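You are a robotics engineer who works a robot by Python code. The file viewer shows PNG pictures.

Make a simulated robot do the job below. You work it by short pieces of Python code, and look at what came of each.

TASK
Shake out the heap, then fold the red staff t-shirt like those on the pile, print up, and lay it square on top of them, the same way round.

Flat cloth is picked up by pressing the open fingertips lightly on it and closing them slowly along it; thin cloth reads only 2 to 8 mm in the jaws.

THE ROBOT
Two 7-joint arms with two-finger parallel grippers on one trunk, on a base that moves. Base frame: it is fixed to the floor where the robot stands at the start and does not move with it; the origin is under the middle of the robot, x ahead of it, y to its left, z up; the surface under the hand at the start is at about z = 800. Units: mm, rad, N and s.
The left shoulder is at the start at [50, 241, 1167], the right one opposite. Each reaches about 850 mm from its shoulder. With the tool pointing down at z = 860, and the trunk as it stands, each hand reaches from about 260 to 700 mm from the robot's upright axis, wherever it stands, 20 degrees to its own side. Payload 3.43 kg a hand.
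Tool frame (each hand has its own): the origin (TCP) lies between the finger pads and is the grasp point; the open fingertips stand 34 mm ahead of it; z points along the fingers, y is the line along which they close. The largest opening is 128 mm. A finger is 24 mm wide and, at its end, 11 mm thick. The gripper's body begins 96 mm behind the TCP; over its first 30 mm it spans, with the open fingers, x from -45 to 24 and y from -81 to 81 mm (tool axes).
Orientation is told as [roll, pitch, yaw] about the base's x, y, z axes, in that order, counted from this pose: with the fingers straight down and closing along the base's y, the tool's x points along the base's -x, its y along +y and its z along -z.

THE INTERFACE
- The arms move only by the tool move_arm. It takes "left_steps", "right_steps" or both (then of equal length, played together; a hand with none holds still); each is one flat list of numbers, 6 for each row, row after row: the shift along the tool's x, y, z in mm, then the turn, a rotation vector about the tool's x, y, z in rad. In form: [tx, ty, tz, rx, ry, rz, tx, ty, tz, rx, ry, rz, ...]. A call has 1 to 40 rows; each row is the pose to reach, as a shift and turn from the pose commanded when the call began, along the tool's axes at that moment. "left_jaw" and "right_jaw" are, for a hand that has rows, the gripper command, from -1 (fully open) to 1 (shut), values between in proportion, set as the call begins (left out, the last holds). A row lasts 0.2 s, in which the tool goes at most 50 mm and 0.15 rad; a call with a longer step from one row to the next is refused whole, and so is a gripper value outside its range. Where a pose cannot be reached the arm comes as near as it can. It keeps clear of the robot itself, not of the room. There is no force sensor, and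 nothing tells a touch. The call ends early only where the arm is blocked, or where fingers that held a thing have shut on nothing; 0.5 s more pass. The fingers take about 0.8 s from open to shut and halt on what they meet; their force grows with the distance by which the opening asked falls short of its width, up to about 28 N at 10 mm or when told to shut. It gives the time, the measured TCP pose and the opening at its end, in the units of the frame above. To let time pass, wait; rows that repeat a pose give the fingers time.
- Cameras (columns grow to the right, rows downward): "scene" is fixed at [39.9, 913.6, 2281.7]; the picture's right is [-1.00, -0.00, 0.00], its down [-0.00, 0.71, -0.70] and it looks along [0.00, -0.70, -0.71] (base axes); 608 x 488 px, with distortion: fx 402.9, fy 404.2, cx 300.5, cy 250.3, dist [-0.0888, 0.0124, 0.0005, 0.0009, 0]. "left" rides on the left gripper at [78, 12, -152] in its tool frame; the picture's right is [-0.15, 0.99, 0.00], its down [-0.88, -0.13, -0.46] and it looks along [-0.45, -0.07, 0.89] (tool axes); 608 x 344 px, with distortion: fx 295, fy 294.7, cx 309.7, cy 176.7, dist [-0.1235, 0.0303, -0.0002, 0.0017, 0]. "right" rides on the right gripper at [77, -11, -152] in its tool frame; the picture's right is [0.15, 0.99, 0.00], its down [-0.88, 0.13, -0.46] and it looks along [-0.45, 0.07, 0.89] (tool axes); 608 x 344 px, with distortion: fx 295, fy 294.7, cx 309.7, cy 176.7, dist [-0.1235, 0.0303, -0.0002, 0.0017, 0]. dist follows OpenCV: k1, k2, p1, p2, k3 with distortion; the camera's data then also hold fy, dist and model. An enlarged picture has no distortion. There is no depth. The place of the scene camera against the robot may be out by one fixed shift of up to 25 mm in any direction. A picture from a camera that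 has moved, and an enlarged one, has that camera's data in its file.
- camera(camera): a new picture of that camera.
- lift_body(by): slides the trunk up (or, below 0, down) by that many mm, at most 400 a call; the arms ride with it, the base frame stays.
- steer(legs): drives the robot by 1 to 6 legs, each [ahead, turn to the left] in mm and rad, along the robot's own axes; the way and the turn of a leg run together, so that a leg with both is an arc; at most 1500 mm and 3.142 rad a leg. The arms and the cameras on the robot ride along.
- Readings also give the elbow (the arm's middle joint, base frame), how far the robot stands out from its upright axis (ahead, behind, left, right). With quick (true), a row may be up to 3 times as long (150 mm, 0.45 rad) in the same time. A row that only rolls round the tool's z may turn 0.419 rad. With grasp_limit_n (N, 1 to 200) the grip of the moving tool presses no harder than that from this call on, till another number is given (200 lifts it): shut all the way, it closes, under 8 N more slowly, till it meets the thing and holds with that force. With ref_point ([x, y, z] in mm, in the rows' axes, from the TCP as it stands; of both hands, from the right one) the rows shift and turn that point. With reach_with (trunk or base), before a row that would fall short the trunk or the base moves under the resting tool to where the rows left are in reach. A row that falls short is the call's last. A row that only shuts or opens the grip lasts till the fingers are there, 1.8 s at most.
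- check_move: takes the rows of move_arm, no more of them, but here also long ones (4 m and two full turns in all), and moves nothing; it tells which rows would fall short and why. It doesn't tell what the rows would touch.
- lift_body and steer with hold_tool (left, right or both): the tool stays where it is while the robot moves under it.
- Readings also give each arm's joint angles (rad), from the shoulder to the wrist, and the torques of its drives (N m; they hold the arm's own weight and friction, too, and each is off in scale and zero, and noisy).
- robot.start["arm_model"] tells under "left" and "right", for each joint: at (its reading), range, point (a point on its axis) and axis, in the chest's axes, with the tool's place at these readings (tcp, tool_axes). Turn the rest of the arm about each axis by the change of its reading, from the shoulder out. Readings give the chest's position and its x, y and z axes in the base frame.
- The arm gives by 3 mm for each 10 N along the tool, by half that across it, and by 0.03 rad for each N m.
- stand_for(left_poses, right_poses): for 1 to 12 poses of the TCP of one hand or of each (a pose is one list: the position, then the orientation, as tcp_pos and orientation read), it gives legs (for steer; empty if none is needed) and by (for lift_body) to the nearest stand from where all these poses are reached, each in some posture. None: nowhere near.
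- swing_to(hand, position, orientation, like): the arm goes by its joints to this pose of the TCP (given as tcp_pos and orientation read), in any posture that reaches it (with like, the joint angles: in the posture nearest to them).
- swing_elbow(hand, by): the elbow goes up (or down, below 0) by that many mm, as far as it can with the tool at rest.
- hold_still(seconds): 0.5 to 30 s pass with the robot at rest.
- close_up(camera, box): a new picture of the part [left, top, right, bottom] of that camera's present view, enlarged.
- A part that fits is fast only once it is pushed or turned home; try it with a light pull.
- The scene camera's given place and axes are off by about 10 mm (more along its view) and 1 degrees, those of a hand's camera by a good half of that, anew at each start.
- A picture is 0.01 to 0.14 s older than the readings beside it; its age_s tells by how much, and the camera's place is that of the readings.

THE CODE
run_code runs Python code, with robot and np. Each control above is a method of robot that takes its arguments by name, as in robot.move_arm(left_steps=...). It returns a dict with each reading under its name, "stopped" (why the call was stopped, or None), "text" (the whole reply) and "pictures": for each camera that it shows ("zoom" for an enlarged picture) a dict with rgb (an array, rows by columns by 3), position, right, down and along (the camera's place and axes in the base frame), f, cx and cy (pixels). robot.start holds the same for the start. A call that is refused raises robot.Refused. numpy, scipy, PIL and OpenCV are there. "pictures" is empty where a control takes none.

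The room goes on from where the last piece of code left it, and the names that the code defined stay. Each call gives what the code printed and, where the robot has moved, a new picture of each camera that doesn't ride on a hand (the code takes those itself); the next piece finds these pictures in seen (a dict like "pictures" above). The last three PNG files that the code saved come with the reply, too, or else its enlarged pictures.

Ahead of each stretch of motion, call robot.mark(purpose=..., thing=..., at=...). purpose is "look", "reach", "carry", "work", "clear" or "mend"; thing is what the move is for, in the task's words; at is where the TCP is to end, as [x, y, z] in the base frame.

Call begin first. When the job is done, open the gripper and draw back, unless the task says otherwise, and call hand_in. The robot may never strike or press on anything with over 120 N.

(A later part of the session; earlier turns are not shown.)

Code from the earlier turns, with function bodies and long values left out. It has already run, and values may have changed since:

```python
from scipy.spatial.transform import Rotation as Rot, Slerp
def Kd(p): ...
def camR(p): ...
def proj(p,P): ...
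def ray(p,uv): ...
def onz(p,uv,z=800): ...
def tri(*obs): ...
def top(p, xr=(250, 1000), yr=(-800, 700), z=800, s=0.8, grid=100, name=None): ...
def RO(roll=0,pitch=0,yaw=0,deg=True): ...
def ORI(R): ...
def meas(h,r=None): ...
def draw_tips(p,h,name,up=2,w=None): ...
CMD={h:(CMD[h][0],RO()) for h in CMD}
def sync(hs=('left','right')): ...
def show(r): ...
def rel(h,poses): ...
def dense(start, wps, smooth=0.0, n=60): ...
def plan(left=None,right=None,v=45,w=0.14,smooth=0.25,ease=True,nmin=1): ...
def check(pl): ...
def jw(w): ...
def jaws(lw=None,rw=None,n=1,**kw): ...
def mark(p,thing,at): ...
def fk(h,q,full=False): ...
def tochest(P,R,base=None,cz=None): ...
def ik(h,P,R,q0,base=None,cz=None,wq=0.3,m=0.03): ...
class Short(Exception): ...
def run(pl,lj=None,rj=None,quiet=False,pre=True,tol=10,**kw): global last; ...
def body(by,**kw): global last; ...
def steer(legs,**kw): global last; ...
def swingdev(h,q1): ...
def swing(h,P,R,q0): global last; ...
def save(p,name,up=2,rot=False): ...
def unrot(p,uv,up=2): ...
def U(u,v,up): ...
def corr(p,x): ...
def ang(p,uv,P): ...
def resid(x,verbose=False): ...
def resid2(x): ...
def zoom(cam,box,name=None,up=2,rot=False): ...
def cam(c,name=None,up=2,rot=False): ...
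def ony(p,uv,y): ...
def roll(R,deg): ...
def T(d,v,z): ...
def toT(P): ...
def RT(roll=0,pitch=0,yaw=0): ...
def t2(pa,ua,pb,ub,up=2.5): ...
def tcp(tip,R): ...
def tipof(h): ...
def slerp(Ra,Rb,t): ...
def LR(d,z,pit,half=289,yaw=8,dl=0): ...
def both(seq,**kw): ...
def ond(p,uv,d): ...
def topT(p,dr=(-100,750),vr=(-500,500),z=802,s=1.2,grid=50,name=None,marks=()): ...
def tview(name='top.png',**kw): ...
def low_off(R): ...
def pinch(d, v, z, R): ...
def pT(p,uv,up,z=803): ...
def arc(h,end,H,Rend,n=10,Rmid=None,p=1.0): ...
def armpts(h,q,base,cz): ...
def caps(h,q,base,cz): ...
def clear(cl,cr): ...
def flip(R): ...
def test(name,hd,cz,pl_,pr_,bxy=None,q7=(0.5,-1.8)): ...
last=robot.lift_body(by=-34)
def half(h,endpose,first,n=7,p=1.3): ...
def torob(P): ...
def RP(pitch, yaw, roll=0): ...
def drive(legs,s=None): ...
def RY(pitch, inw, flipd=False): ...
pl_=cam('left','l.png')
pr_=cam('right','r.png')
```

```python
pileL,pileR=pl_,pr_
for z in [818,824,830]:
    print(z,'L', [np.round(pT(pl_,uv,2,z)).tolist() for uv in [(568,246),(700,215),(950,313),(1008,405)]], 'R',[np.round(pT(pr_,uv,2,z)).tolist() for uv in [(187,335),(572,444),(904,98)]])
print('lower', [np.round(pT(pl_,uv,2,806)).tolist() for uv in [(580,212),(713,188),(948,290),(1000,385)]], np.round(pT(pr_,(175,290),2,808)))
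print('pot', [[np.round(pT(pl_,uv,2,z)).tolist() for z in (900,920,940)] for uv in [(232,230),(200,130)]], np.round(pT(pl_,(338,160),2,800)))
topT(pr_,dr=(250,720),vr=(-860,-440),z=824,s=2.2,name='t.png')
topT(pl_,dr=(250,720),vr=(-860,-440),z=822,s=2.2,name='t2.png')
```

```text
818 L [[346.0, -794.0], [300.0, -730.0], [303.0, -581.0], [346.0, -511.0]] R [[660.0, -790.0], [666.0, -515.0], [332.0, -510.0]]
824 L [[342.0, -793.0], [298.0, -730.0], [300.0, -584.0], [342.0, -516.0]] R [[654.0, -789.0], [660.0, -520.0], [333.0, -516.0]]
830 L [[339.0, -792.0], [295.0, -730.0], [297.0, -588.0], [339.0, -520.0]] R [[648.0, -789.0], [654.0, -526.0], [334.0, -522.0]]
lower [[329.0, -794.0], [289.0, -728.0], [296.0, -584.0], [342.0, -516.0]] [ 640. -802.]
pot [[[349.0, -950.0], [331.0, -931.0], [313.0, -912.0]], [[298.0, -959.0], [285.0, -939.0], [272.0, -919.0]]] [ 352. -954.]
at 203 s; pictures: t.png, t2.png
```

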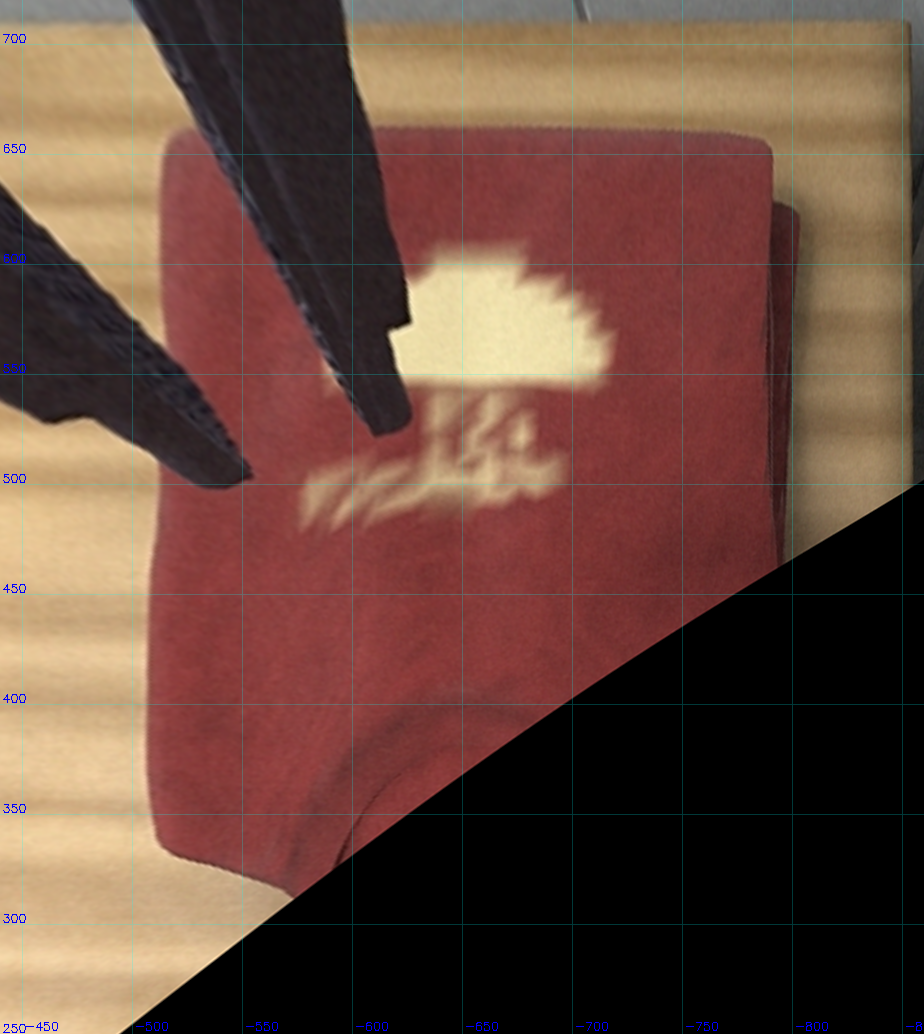

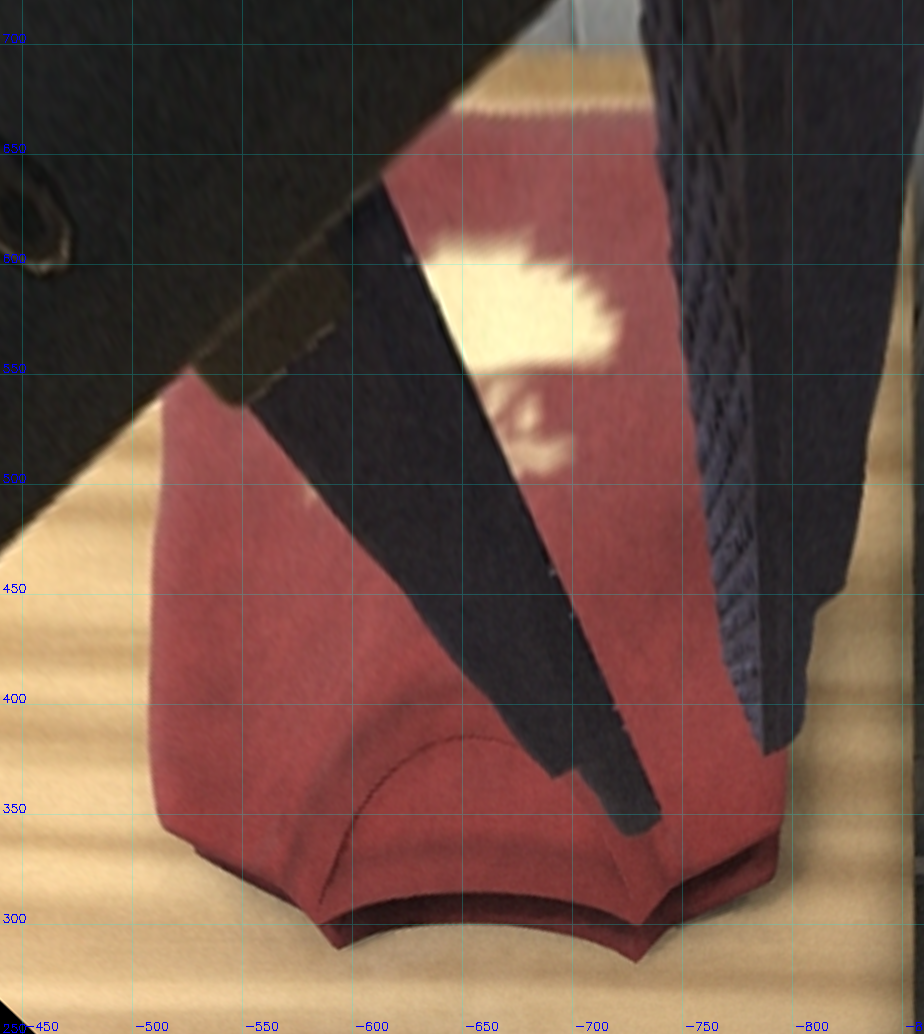

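```python
def simplan(pl,every=1,show_=True):
    b=last['robot x, y, heading'];cz=last['chest position'][2]
    q={h:np.array(last[h+'_joint angles']) for h in ['left','right']};out=[]
    N=len(next(iter(pl.values())))
    for i in range(N):
        C=[];es=[]
        for h in ['left','right']:
            if h in pl:
                q[h],e=ik(h,*pl[h][i],q[h],base=b,cz=cz);es.append(round(float(e),1))
            C.append(caps(h,q[h],b,cz))
        if show_ and (i%every==0 or i==N-1): print(i,q['left'].round(2),q['right'].round(2),es,clear(*C))
GL=RP(8,-90,36);GR=RP(-10,90,36)
preL=pinch(358,-298,868,GL);preR=pinch(140,-298,868,GR)
print(np.round(toT(tipof('left'))),np.round(toT(tipof('right'))))
midL=tcp(T(335,-470,950),slerp(CMD['left'][1],GL,0.55));midR=tcp(T(270,-640,950),slerp(CMD['right'][1],GR,0.5))
mid2L=tcp(T(356,-310,915),slerp(CMD['left'][1],GL,0.9));mid2R=tcp(T(150,-450,925),slerp(CMD['right'][1],GR,0.85))
pl=plan(left=[midL,mid2L,preL],right=[midR,mid2R,preR],v=45)
simplan(pl,2)
c=check(pl)
```

```text
[ 279. -751.  958.] [ 461. -674.  958.]
0 [ 1.6 -0.2 -1.5  1.2  1.4 -1.4  1.8] [ 1.4  0.4 -1.1  1.   1.5 -1.5  0. ] [0.0, 0.0] (18, 3, 1)
2 [ 1.6 -0.1 -1.5  1.2  1.5 -1.5  1.4] [ 1.3  0.5 -1.1  1.3  1.5 -1.5  0.1] [0.0, 0.0] (-4, 3, 3)
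4 [ 1.6  0.  -1.5  1.1  1.6 -1.6  0.9] [ 1.3  0.6 -1.1  1.6  1.5 -1.4  0.1] [0.0, 0.0] (-52, 3, 3)
6 [ 1.6  0.1 -1.5  1.   1.6 -1.8  0.6] [ 1.2  0.7 -1.1  1.8  1.5 -1.4  0.1] [0.0, 0.0] (22, 3, 3)
8 [ 1.6  0.1 -1.6  0.9  1.6 -1.9  0.2] [ 1.2  0.8 -1.1  2.   1.4 -1.3  0.1] [0.0, 0.0] (86, 3, 3)
10 [ 1.6  0.1 -1.6  0.8  1.6 -1.9 -0.2] [ 1.2  0.7 -1.1  2.1  1.3 -1.3  0.2] [0.0, 0.0] (106, 3, 3)
12 [ 1.6  0.1 -1.7  0.8  1.5 -1.9 -0.5] [ 1.1  0.5 -1.2  2.1  1.2 -1.3  0.3] [0.0, 0.0] (108, 3, 3)
14 [ 1.6  0.2 -1.8  0.9  1.4 -1.9 -0.8] [ 1.1  0.3 -1.3  2.1  1.  -1.3  0.3] [0.0, 0.0] (109, 3, 3)
16 [ 1.6  0.2 -1.9  0.9  1.4 -1.8 -0.9] [ 1.1  0.  -1.4  1.8  0.9 -1.2  0.2] [0.0, 0.0] (77, 1, 3)
18 [ 1.5  0.2 -1.9  0.9  1.3 -1.8 -0.9] [ 1.1 -0.1 -1.5  1.6  0.8 -1.1  0.2] [0.0, 0.0] (61, 1, 3)
every row is in reach
at 203 s; pictures: scene
```

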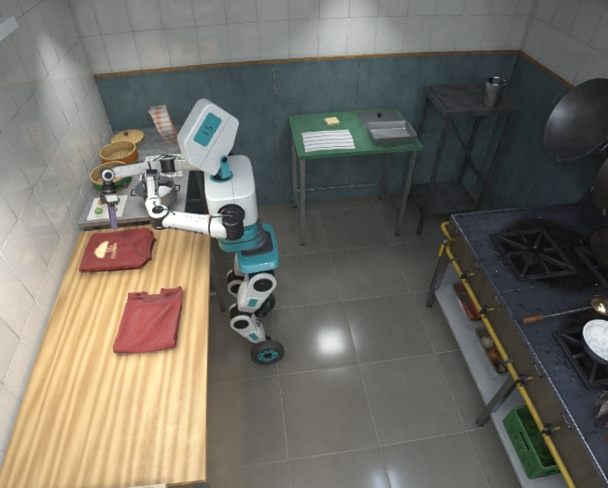

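```python
R0L,R0R=CMD['left'][1],CMD['right'][1]
Lw=[tcp(T(275,-570,955),slerp(R0L,GL,0.25)),tcp(T(310,-420,945),slerp(R0L,GL,0.55)),tcp(T(350,-325,925),slerp(R0L,GL,0.85)),pinch(358,-298,890,GL),preL]
Rw=[tcp(T(461,-684,958),slerp(R0R,GR,0.1)),tcp(T(370,-690,955),slerp(R0R,GR,0.35)),tcp(T(235,-610,945),slerp(R0R,GR,0.65)),tcp(T(150,-450,920),slerp(R0R,GR,0.9)),preR]
pl=plan(left=Lw,right=Rw,v=46)
simplan(pl,1)
```

```text
0 [ 1.6 -0.2 -1.5  1.3  1.4 -1.4  1.8] [ 1.4  0.4 -1.1  0.8  1.5 -1.5 -0. ] [0.0, 0.0] (25, 3, 1)
1 [ 1.6 -0.1 -1.5  1.4  1.5 -1.5  1.6] [ 1.4  0.4 -1.1  0.9  1.5 -1.5 -0. ] [0.0, 0.0] (60, 3, 1)
2 [ 1.6  0.1 -1.5  1.4  1.5 -1.5  1.4] [ 1.4  0.4 -1.1  0.9  1.5 -1.5 -0.1] [0.0, 0.0] (74, 3, 3)
3 [ 1.6  0.2 -1.5  1.4  1.6 -1.6  1.2] [ 1.4  0.4 -1.1  0.9  1.5 -1.5 -0.1] [0.0, 0.0] (79, 3, 3)
4 [ 1.6  0.2 -1.5  1.4  1.6 -1.6  1. ] [ 1.4  0.5 -1.1  1.   1.5 -1.5 -0.1] [0.0, 0.0] (82, 3, 3)
5 [ 1.6  0.2 -1.5  1.4  1.6 -1.7  0.8] [ 1.4  0.5 -1.1  1.1  1.5 -1.5 -0.1] [0.0, 0.0] (84, 3, 3)
6 [ 1.6  0.3 -1.5  1.3  1.6 -1.8  0.6] [ 1.3  0.6 -1.1  1.3  1.5 -1.5 -0.1] [0.0, 0.0] (95, 3, 3)
7 [ 1.6  0.3 -1.5  1.3  1.6 -1.8  0.4] [ 1.3  0.7 -1.1  1.4  1.5 -1.4 -0.1] [0.0, 0.0] (116, 3, 3)
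8 [ 1.6  0.3 -1.6  1.2  1.6 -1.8  0.2] [ 1.3  0.7 -1.1  1.5  1.5 -1.4 -0.1] [0.0, 0.0] (137, 3, 3)
9 [ 1.6  0.3 -1.6  1.1  1.6 -1.9  0. ] [ 1.2  0.7 -1.1  1.6  1.5 -1.4 -0.1] [0.0, 0.0] (152, 3, 3)
10 [ 1.6  0.2 -1.6  1.1  1.6 -1.9 -0.1] [ 1.2  0.8 -1.1  1.8  1.5 -1.4 -0. ] [0.0, 0.0] (163, 3, 3)
11 [ 1.6  0.2 -1.7  1.   1.5 -1.9 -0.3] [ 1.2  0.8 -1.1  1.9  1.5 -1.3 -0. ] [0.0, 0.0] (165, 3, 5)
12 [ 1.6  0.2 -1.7  0.9  1.5 -1.9 -0.5] [ 1.1  0.8 -1.1  2.   1.4 -1.3  0. ] [0.0, 0.0] (168, 3, 5)
13 [ 1.6  0.2 -1.8  0.9  1.4 -1.9 -0.7] [ 1.1  0.8 -1.1  2.1  1.4 -1.3  0.1] [0.0, 0.0] (169, 3, 5)
14 [ 1.6  0.2 -1.8  0.9  1.4 -1.9 -0.8] [ 1.1  0.7 -1.1  2.2  1.3 -1.3  0.1] [0.0, 0.0] (159, 3, 5)
15 [ 1.6  0.2 -1.8  0.9  1.4 -1.9 -0.8] [ 1.1  0.6 -1.2  2.2  1.2 -1.3  0.2] [0.0, 0.0] (148, 3, 5)
16 [ 1.6  0.2 -1.9  0.9  1.4 -1.8 -0.9] [ 1.1  0.4 -1.3  2.2  1.1 -1.3  0.2] [0.0, 0.0] (137, 1, 3)
17 [ 1.6  0.2 -1.9  0.9  1.3 -1.8 -0.9] [ 1.1  0.3 -1.3  2.1  1.  -1.3  0.2] [0.0, 0.0] (115, 1, 3)
18 [ 1.6  0.2 -1.9  0.9  1.3 -1.8 -0.9] [ 1.1  0.2 -1.4  2.   0.9 -1.3  0.2] [0.0, 0.0] (92, 1, 3)
19 [ 1.6  0.2 -1.9  0.9  1.3 -1.8 -0.9] [ 1.1  0.  -1.4  1.9  0.9 -1.2  0.2] [0.0, 0.0] (74, 1, 3)
20 [ 1.6  0.2 -1.9  0.9  1.3 -1.8 -0.9] [ 1.1 -0.1 -1.4  1.7  0.8 -1.2  0.2] [0.0, 0.0] (63, 1, 3)
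21 [ 1.5  0.2 -1.9  0.9  1.3 -1.8 -0.9] [ 1.1 -0.1 -1.5  1.6  0.8 -1.1  0.1] [0.0, 0.0] (61, 1, 3)
at 203 s; pictures: none, as the robot has not moved
```

```python
mark('reach','shoulder corners of the folded red staff t-shirt',pinch(358,-306,803,GL)[0])
r=run(pl,lj=jw(52),rj=jw(52))
pl_=cam('left','l.png'); pr_=cam('right','r.png')
p=zoom('scene',[105,255,205,345],'z.png')
```

```text
t 207.7 stopped: None
  left [817.7, -213.3, 902.1] [ -9.6  35.7 -88.9] w 51.9 cmd [ 817.6 -213.2  902.2] elb [602.0, -217.0, 1172.0] q [1.56, 0.16, -1.93, 0.9, 1.37, -1.77, -0.94]
  right [590.0, -239.9, 901.5] [-12.2 -35.2 103.9] w 51.9 cmd [ 590.3 -240.   902. ] elb [642.0, -670.0, 1044.0] q [1.09, -0.13, -1.46, 1.63, 0.84, -1.16, 0.15]
  base [295.4, -551.0, 0.168] chest [294.5, -547.7, 1182.8] out [650.0, 280.0, 350.0, 300.0]
at 208 s; pictures: scene, l.png, r.png, z.png
```

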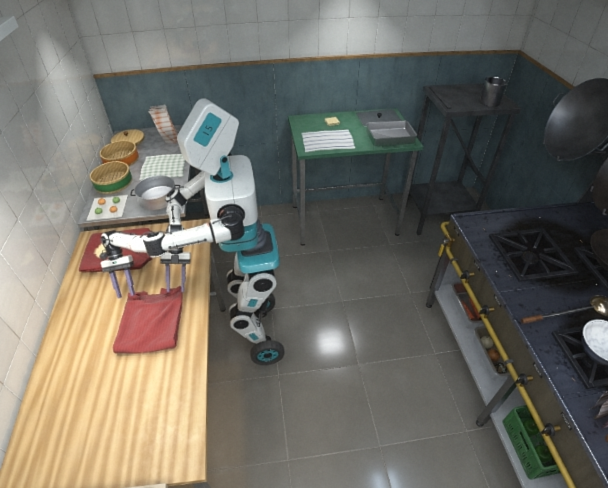

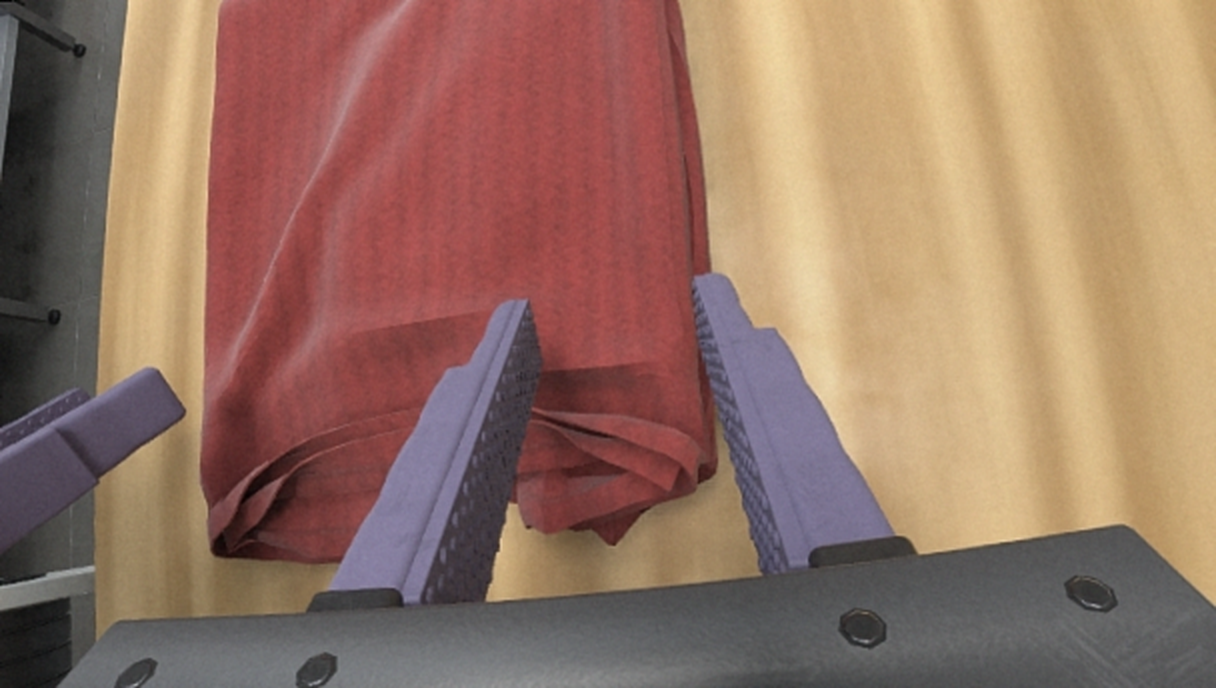

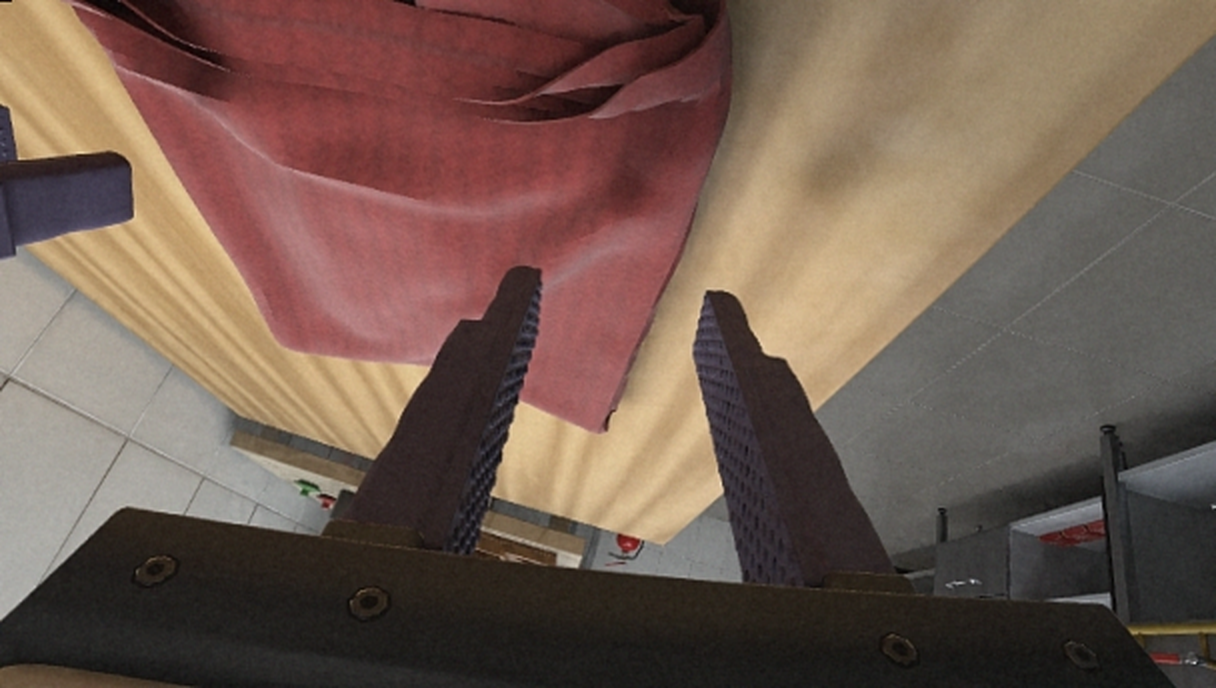

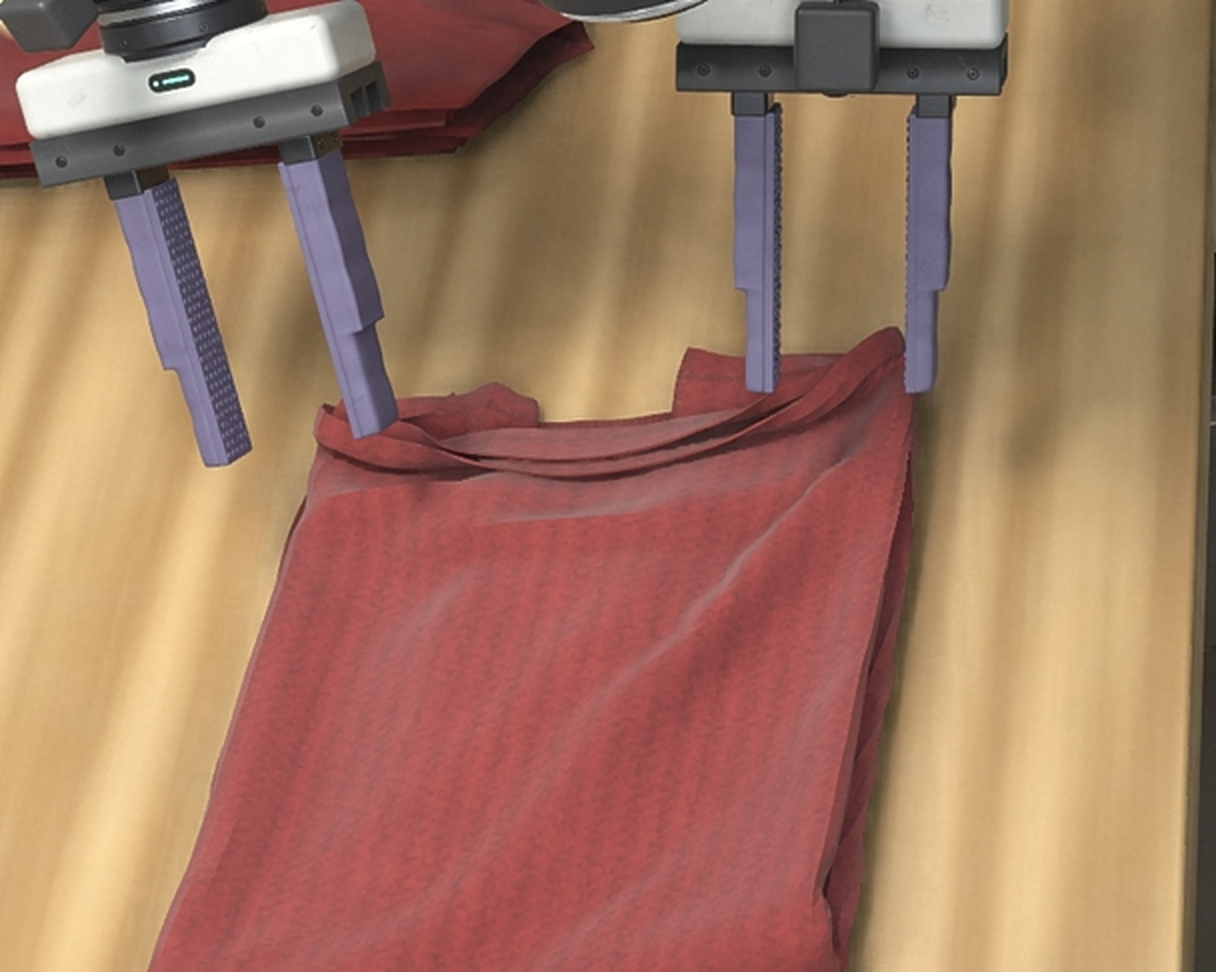

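```python
for z in [803,810,818]:
    print(z,'L far edge',[np.round(pT(pl_,uv,2,z)).tolist() for uv in [(716,470),(714,420),(708,270),(698,480),(697,400),(613,545)]])
    print(z,'L near edge',[np.round(pT(pl_,uv,2,z)).tolist() for uv in [(200,470),(205,380),(213,555)]])
    print(z,'R near edge',[np.round(pT(pr_,uv,2,z)).tolist() for uv in [(731,40),(728,110),(705,190)]])
topT(pl_,dr=(50,480),vr=(-430,-130),z=808,s=2.4,name='t.png')
topT(pr_,dr=(50,480),vr=(-430,-130),z=810,s=2.4,name='t2.png')
```

```text
803 L far edge [[381.0, -342.0], [383.0, -321.0], [390.0, -255.0], [373.0, -345.0], [377.0, -312.0], [333.0, -369.0]]
803 L near edge [[102.0, -316.0], [106.0, -266.0], [110.0, -363.0]]
803 R near edge [[129.0, -344.0], [123.0, -319.0], [121.0, -279.0]]
810 L far edge [[381.0, -342.0], [383.0, -321.0], [390.0, -257.0], [374.0, -345.0], [378.0, -312.0], [335.0, -368.0]]
810 L near edge [[110.0, -316.0], [114.0, -268.0], [117.0, -362.0]]
810 R near edge [[129.0, -349.0], [123.0, -324.0], [122.0, -286.0]]
818 L far edge [[382.0, -341.0], [384.0, -322.0], [390.0, -260.0], [374.0, -345.0], [378.0, -313.0], [337.0, -367.0]]
818 L near edge [[119.0, -317.0], [123.0, -270.0], [126.0, -361.0]]
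818 R near edge [[129.0, -354.0], [123.0, -331.0], [122.0, -294.0]]
at 208 s; pictures: t.png, t2.png
```

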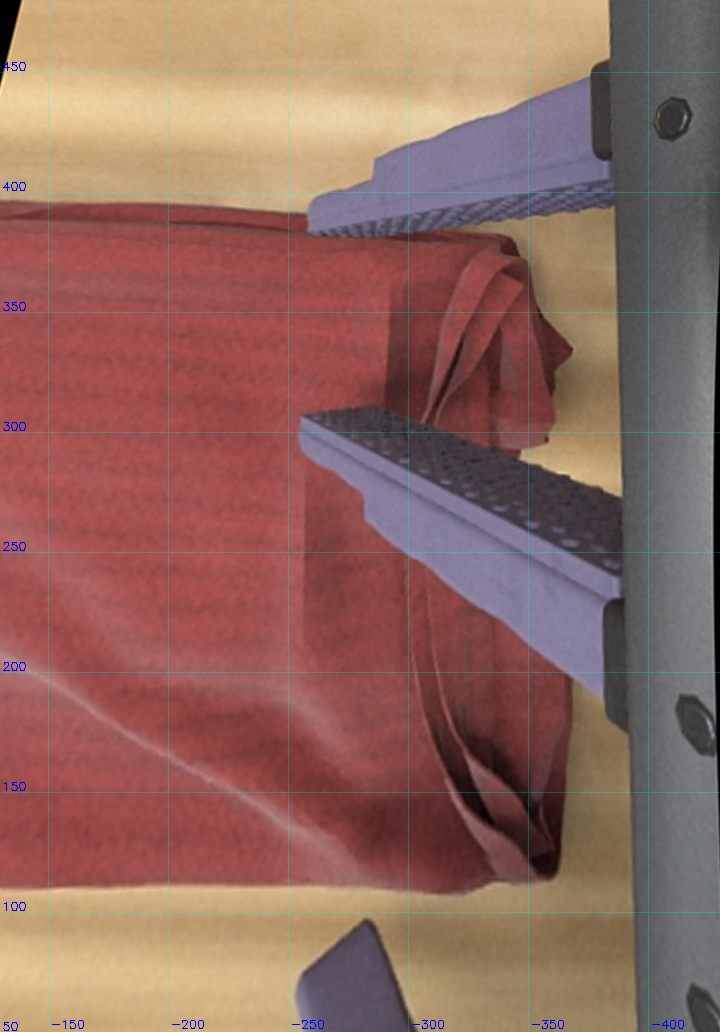

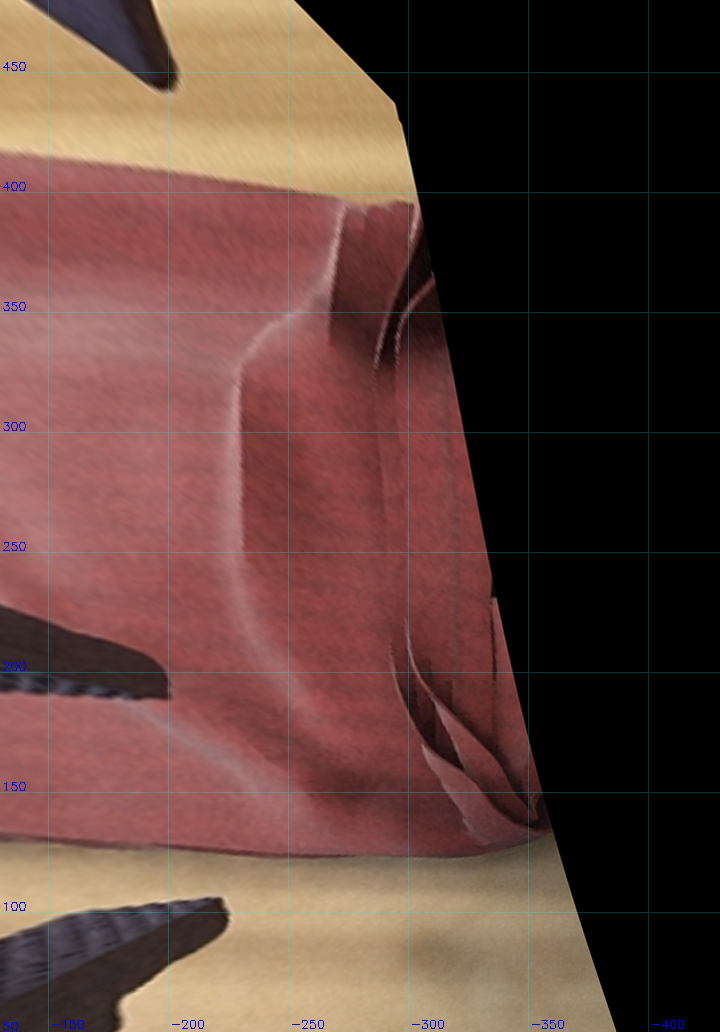

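```python
gL=pinch(363,-308,803.5,GL);gR=pinch(143,-308,804.5,GR)
r=run(plan(left=[pinch(364,-298,832,GL),gL],right=[pinch(142,-298,832,GR),gR],v=18),lj=jw(55),rj=jw(55))
pl_=cam('left','l.png'); pr_=cam('right','r.png')
p=zoom('scene',[115,270,195,330],'z.png')
```

```text
t 209.1 stopped: None
  left [823.9, -222.8, 838.9] [ -9.7  35.9 -88.9] w 54.6 cmd [ 823.7 -222.6  837.7] elb [604.0, -251.0, 1128.0] q [1.42, 0.06, -1.94, 0.69, 1.31, -1.68, -0.98]
  right [594.2, -249.6, 839.7] [-12.3 -35.4 103.9] w 54.9 cmd [ 594.5 -249.6  838.5] elb [631.0, -687.0, 1016.0] q [0.99, -0.09, -1.54, 1.58, 0.75, -1.04, 0.11]
  base [295.4, -551.0, 0.168] chest [294.2, -547.7, 1182.9] out [660.0, 280.0, 310.0, 300.0]
at 209 s; pictures: scene, l.png, r.png, z.png
```

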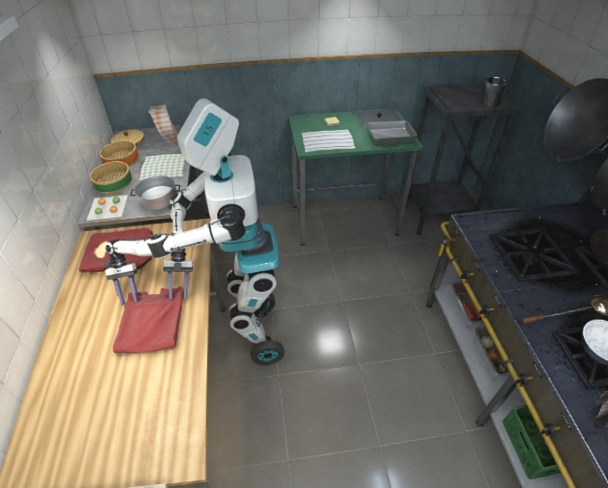

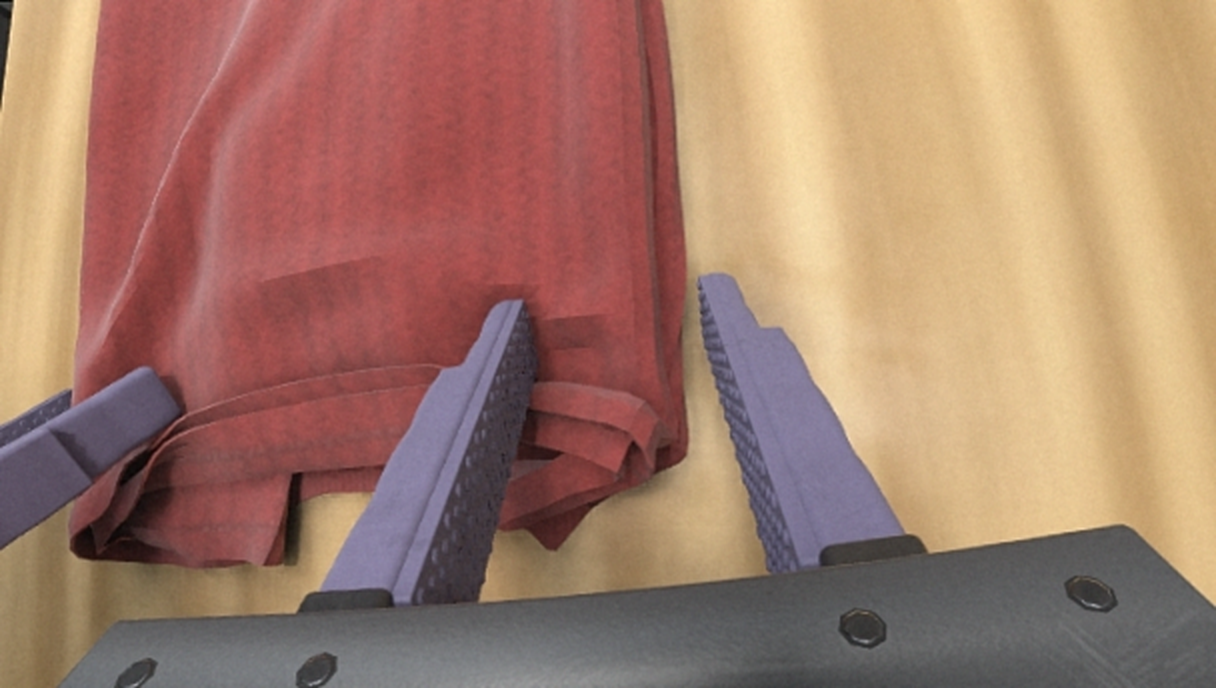

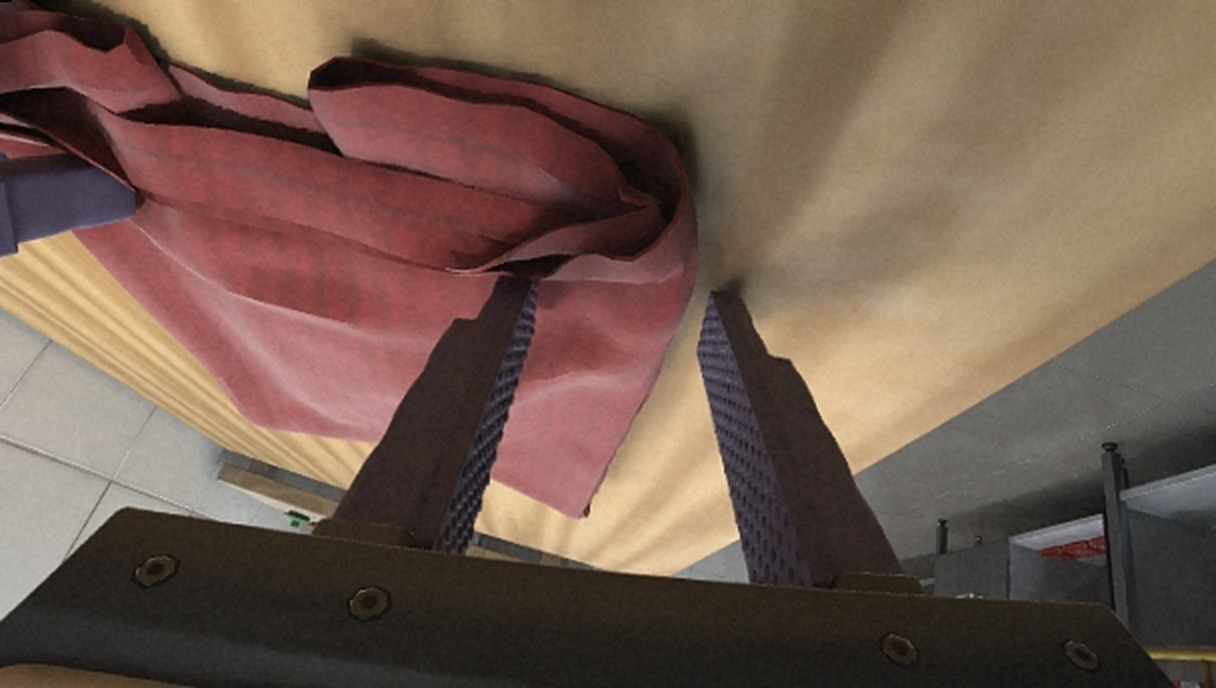

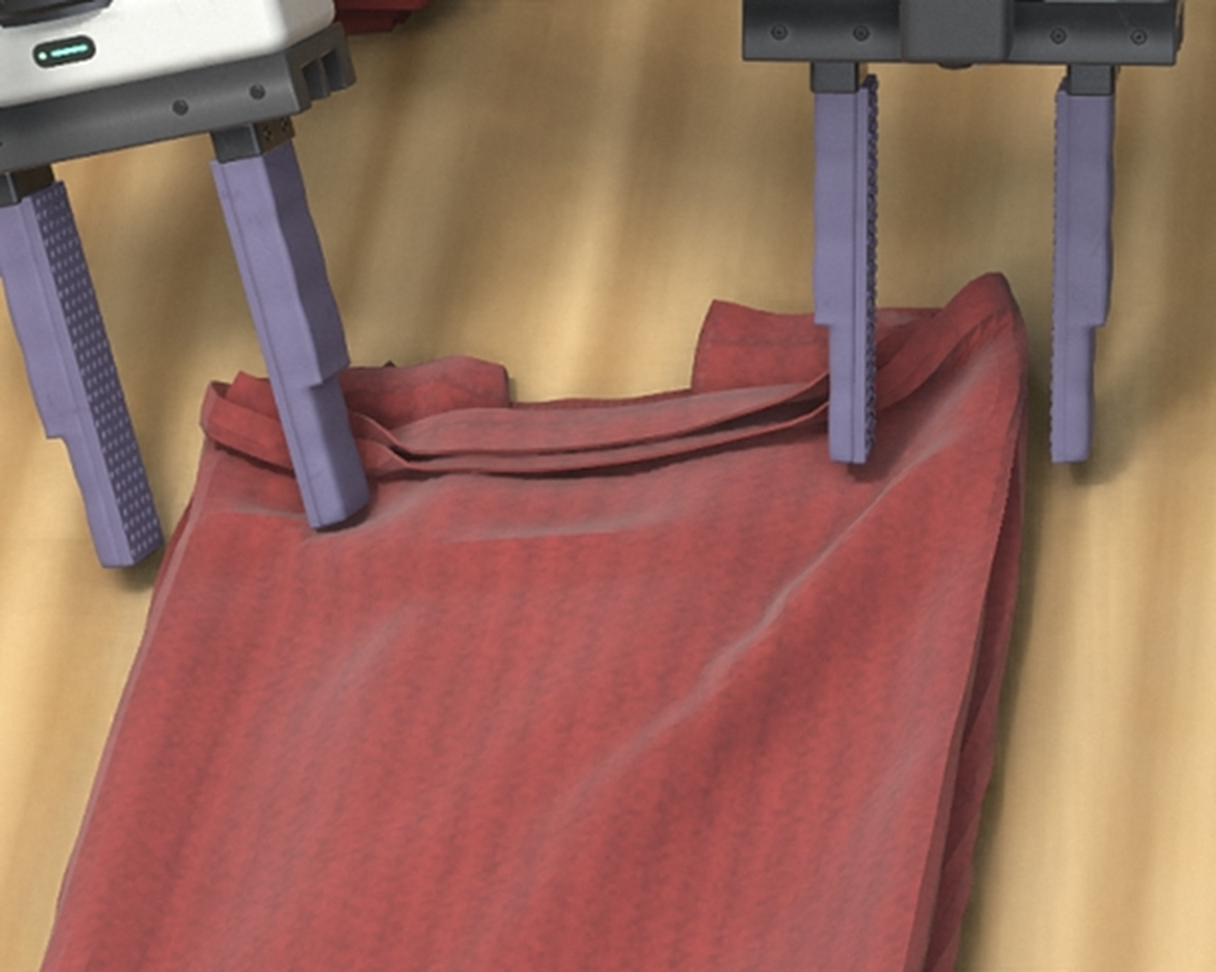

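```python
g2L=pinch(349,-308,800.5,GL);g2R=pinch(157,-308,801.5,GR)
r=run(plan(left=[g2L],right=[g2R],v=3,ease=False,nmin=6),lj=1,rj=1,grasp_limit_n=7)
jaws(lw=0,rw=0,grasp_limit_n=200)
pl_=cam('left','l.png'); pr_=cam('right','r.png')
p=zoom('scene',[115,270,195,330],'z.png')
```

```text
t 212.4 stopped: None
  left [809.1, -225.0, 839.0] [-10.3  35.8 -89.1] w 22.5 cmd [ 809.8 -224.2  834.7] elb [602.0, -234.0, 1132.0] q [1.43, 0.11, -1.93, 0.82, 1.31, -1.7, -0.92]
  right [608.8, -248.3, 838.4] [-12.7 -35.5 104.1] w 21.3 cmd [ 608.4 -247.9  835.5] elb [632.0, -688.0, 1017.0] q [1.0, -0.08, -1.53, 1.54, 0.78, -1.02, 0.07]
  base [295.4, -551.0, 0.168] chest [293.5, -548.3, 1182.8] out [640.0, 280.0, 330.0, 300.0]
t 213.7 stopped: None
  left [809.2, -225.6, 840.5] [-10.1  36.  -89.2] w 8.1 cmd [ 809.8 -224.2  834.7] elb [602.0, -234.0, 1132.0] q [1.43, 0.11, -1.93, 0.82, 1.31, -1.71, -0.92]
  right [609.4, -248.4, 839.2] [-12.6 -35.8 104.2] w 7.5 cmd [ 608.4 -247.9  835.5] elb [633.0, -689.0, 1017.0] q [1.0, -0.08, -1.53, 1.54, 0.78, -1.01, 0.07]
  base [295.4, -551.0, 0.168] chest [293.2, -548.6, 1182.8] out [640.0, 280.0, 330.0, 300.0]
at 214 s; pictures: scene, l.png, r.png, z.png
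```

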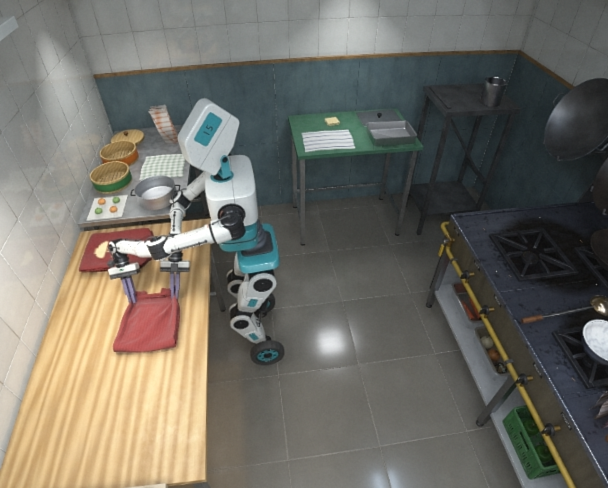

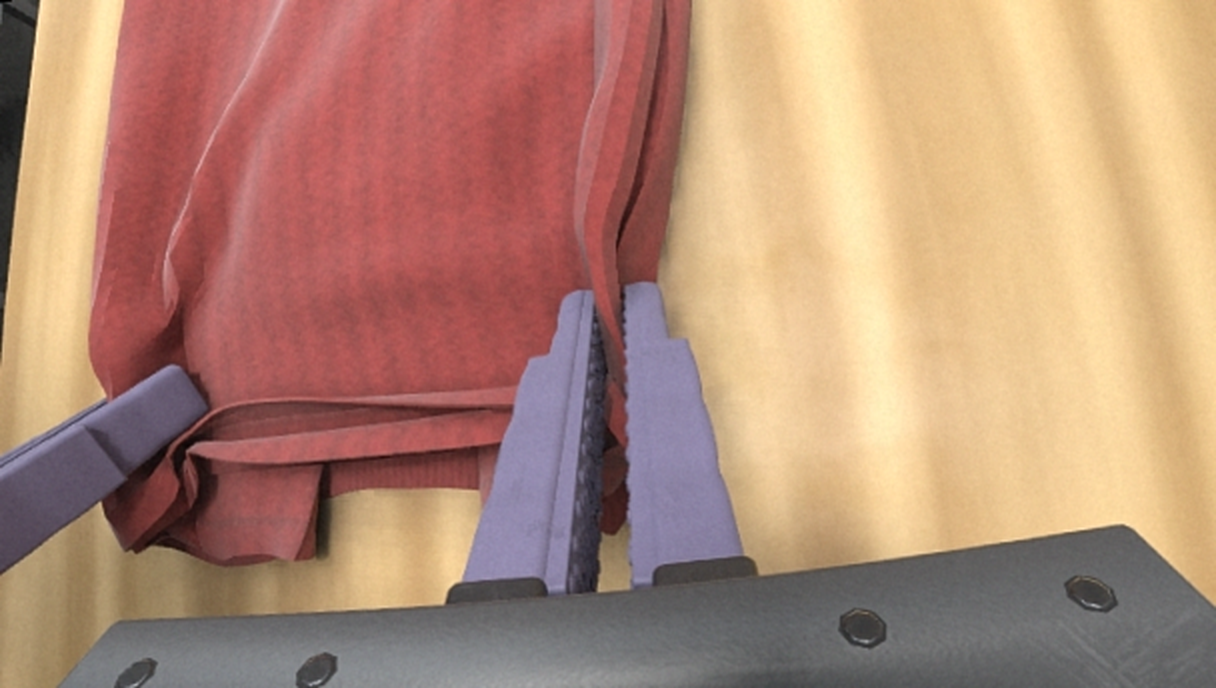

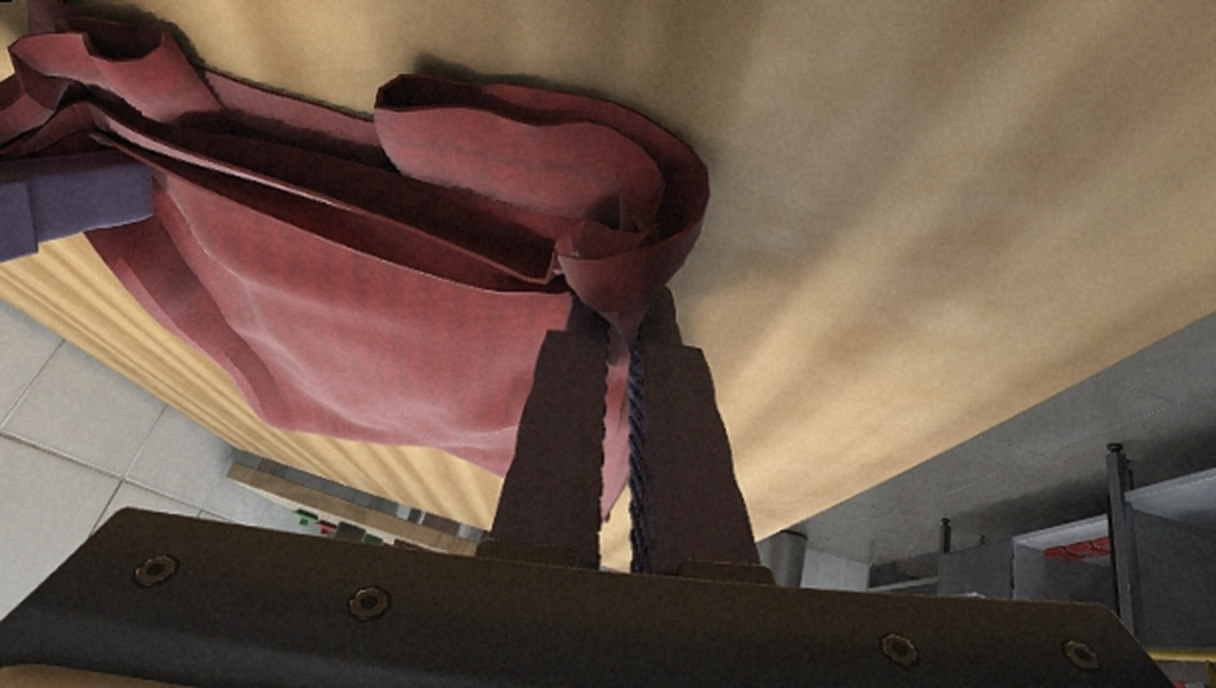

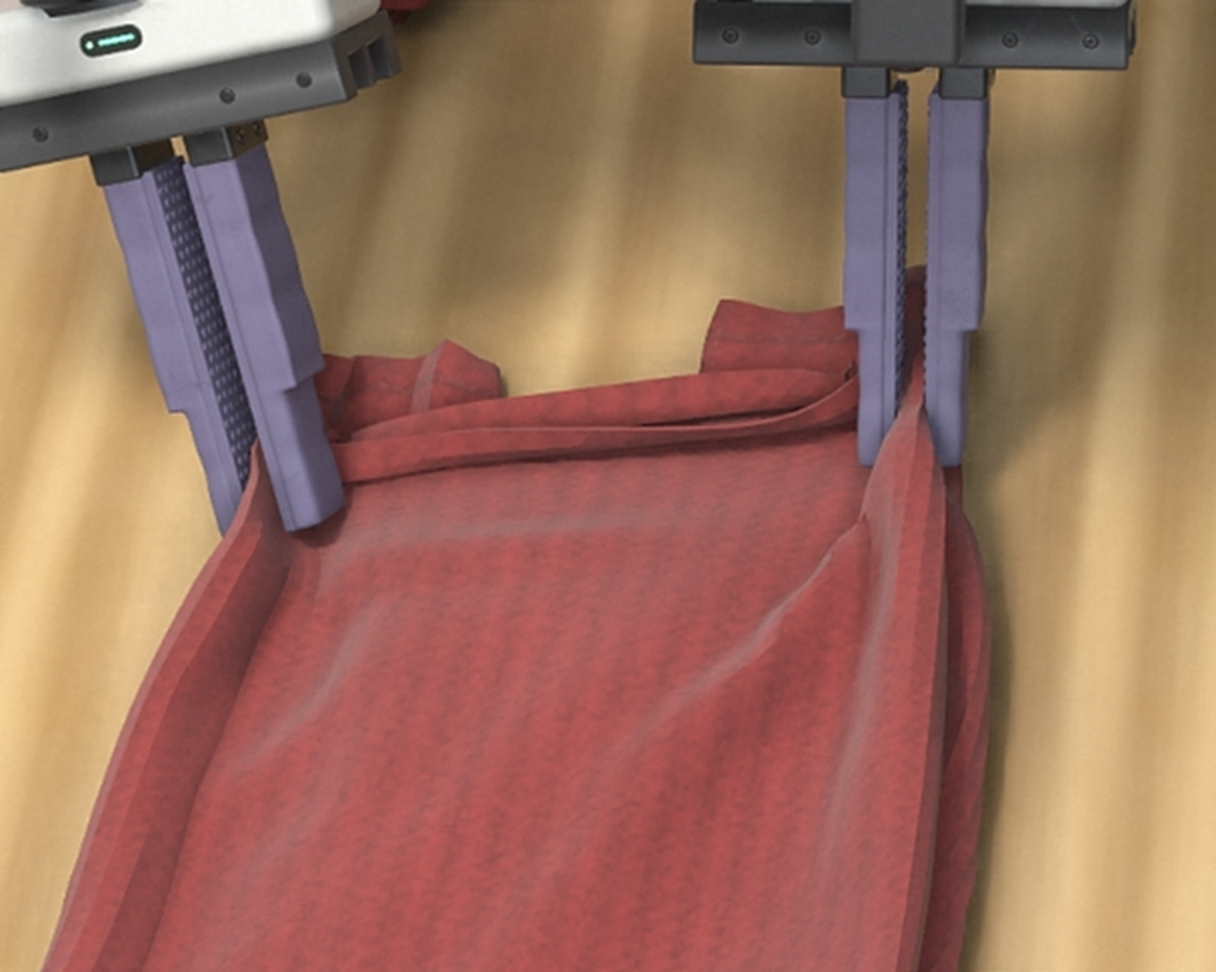

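```python
mark('carry','folded red staff t-shirt',T(355,-560,880))
r=run(plan(left=[pinch(350,-304,845,GL)],right=[pinch(156,-304,845,GR)],v=16))
pl_=cam('left','l.png'); pr_=cam('right','r.png')
p=zoom('scene',[115,265,195,325],'z.png')
```

```text
t 215.8 stopped: None
  left [809.9, -220.1, 879.0] [ -9.9  35.5 -89.1] w 7.5 cmd [ 810.3 -220.1  879.2] elb [601.0, -218.0, 1159.0] q [1.52, 0.16, -1.93, 0.92, 1.35, -1.75, -0.9]
  right [606.6, -243.8, 878.0] [-12.4 -35.4 104. ] w 7.5 cmd [ 606.9 -244.1  879. ] elb [642.0, -681.0, 1037.0] q [1.07, -0.1, -1.49, 1.58, 0.83, -1.09, 0.1]
  base [295.4, -551.0, 0.168] chest [294.6, -547.5, 1183.1] out [640.0, 280.0, 350.0, 300.0]
at 216 s; pictures: scene, l.png, r.png, z.png
```

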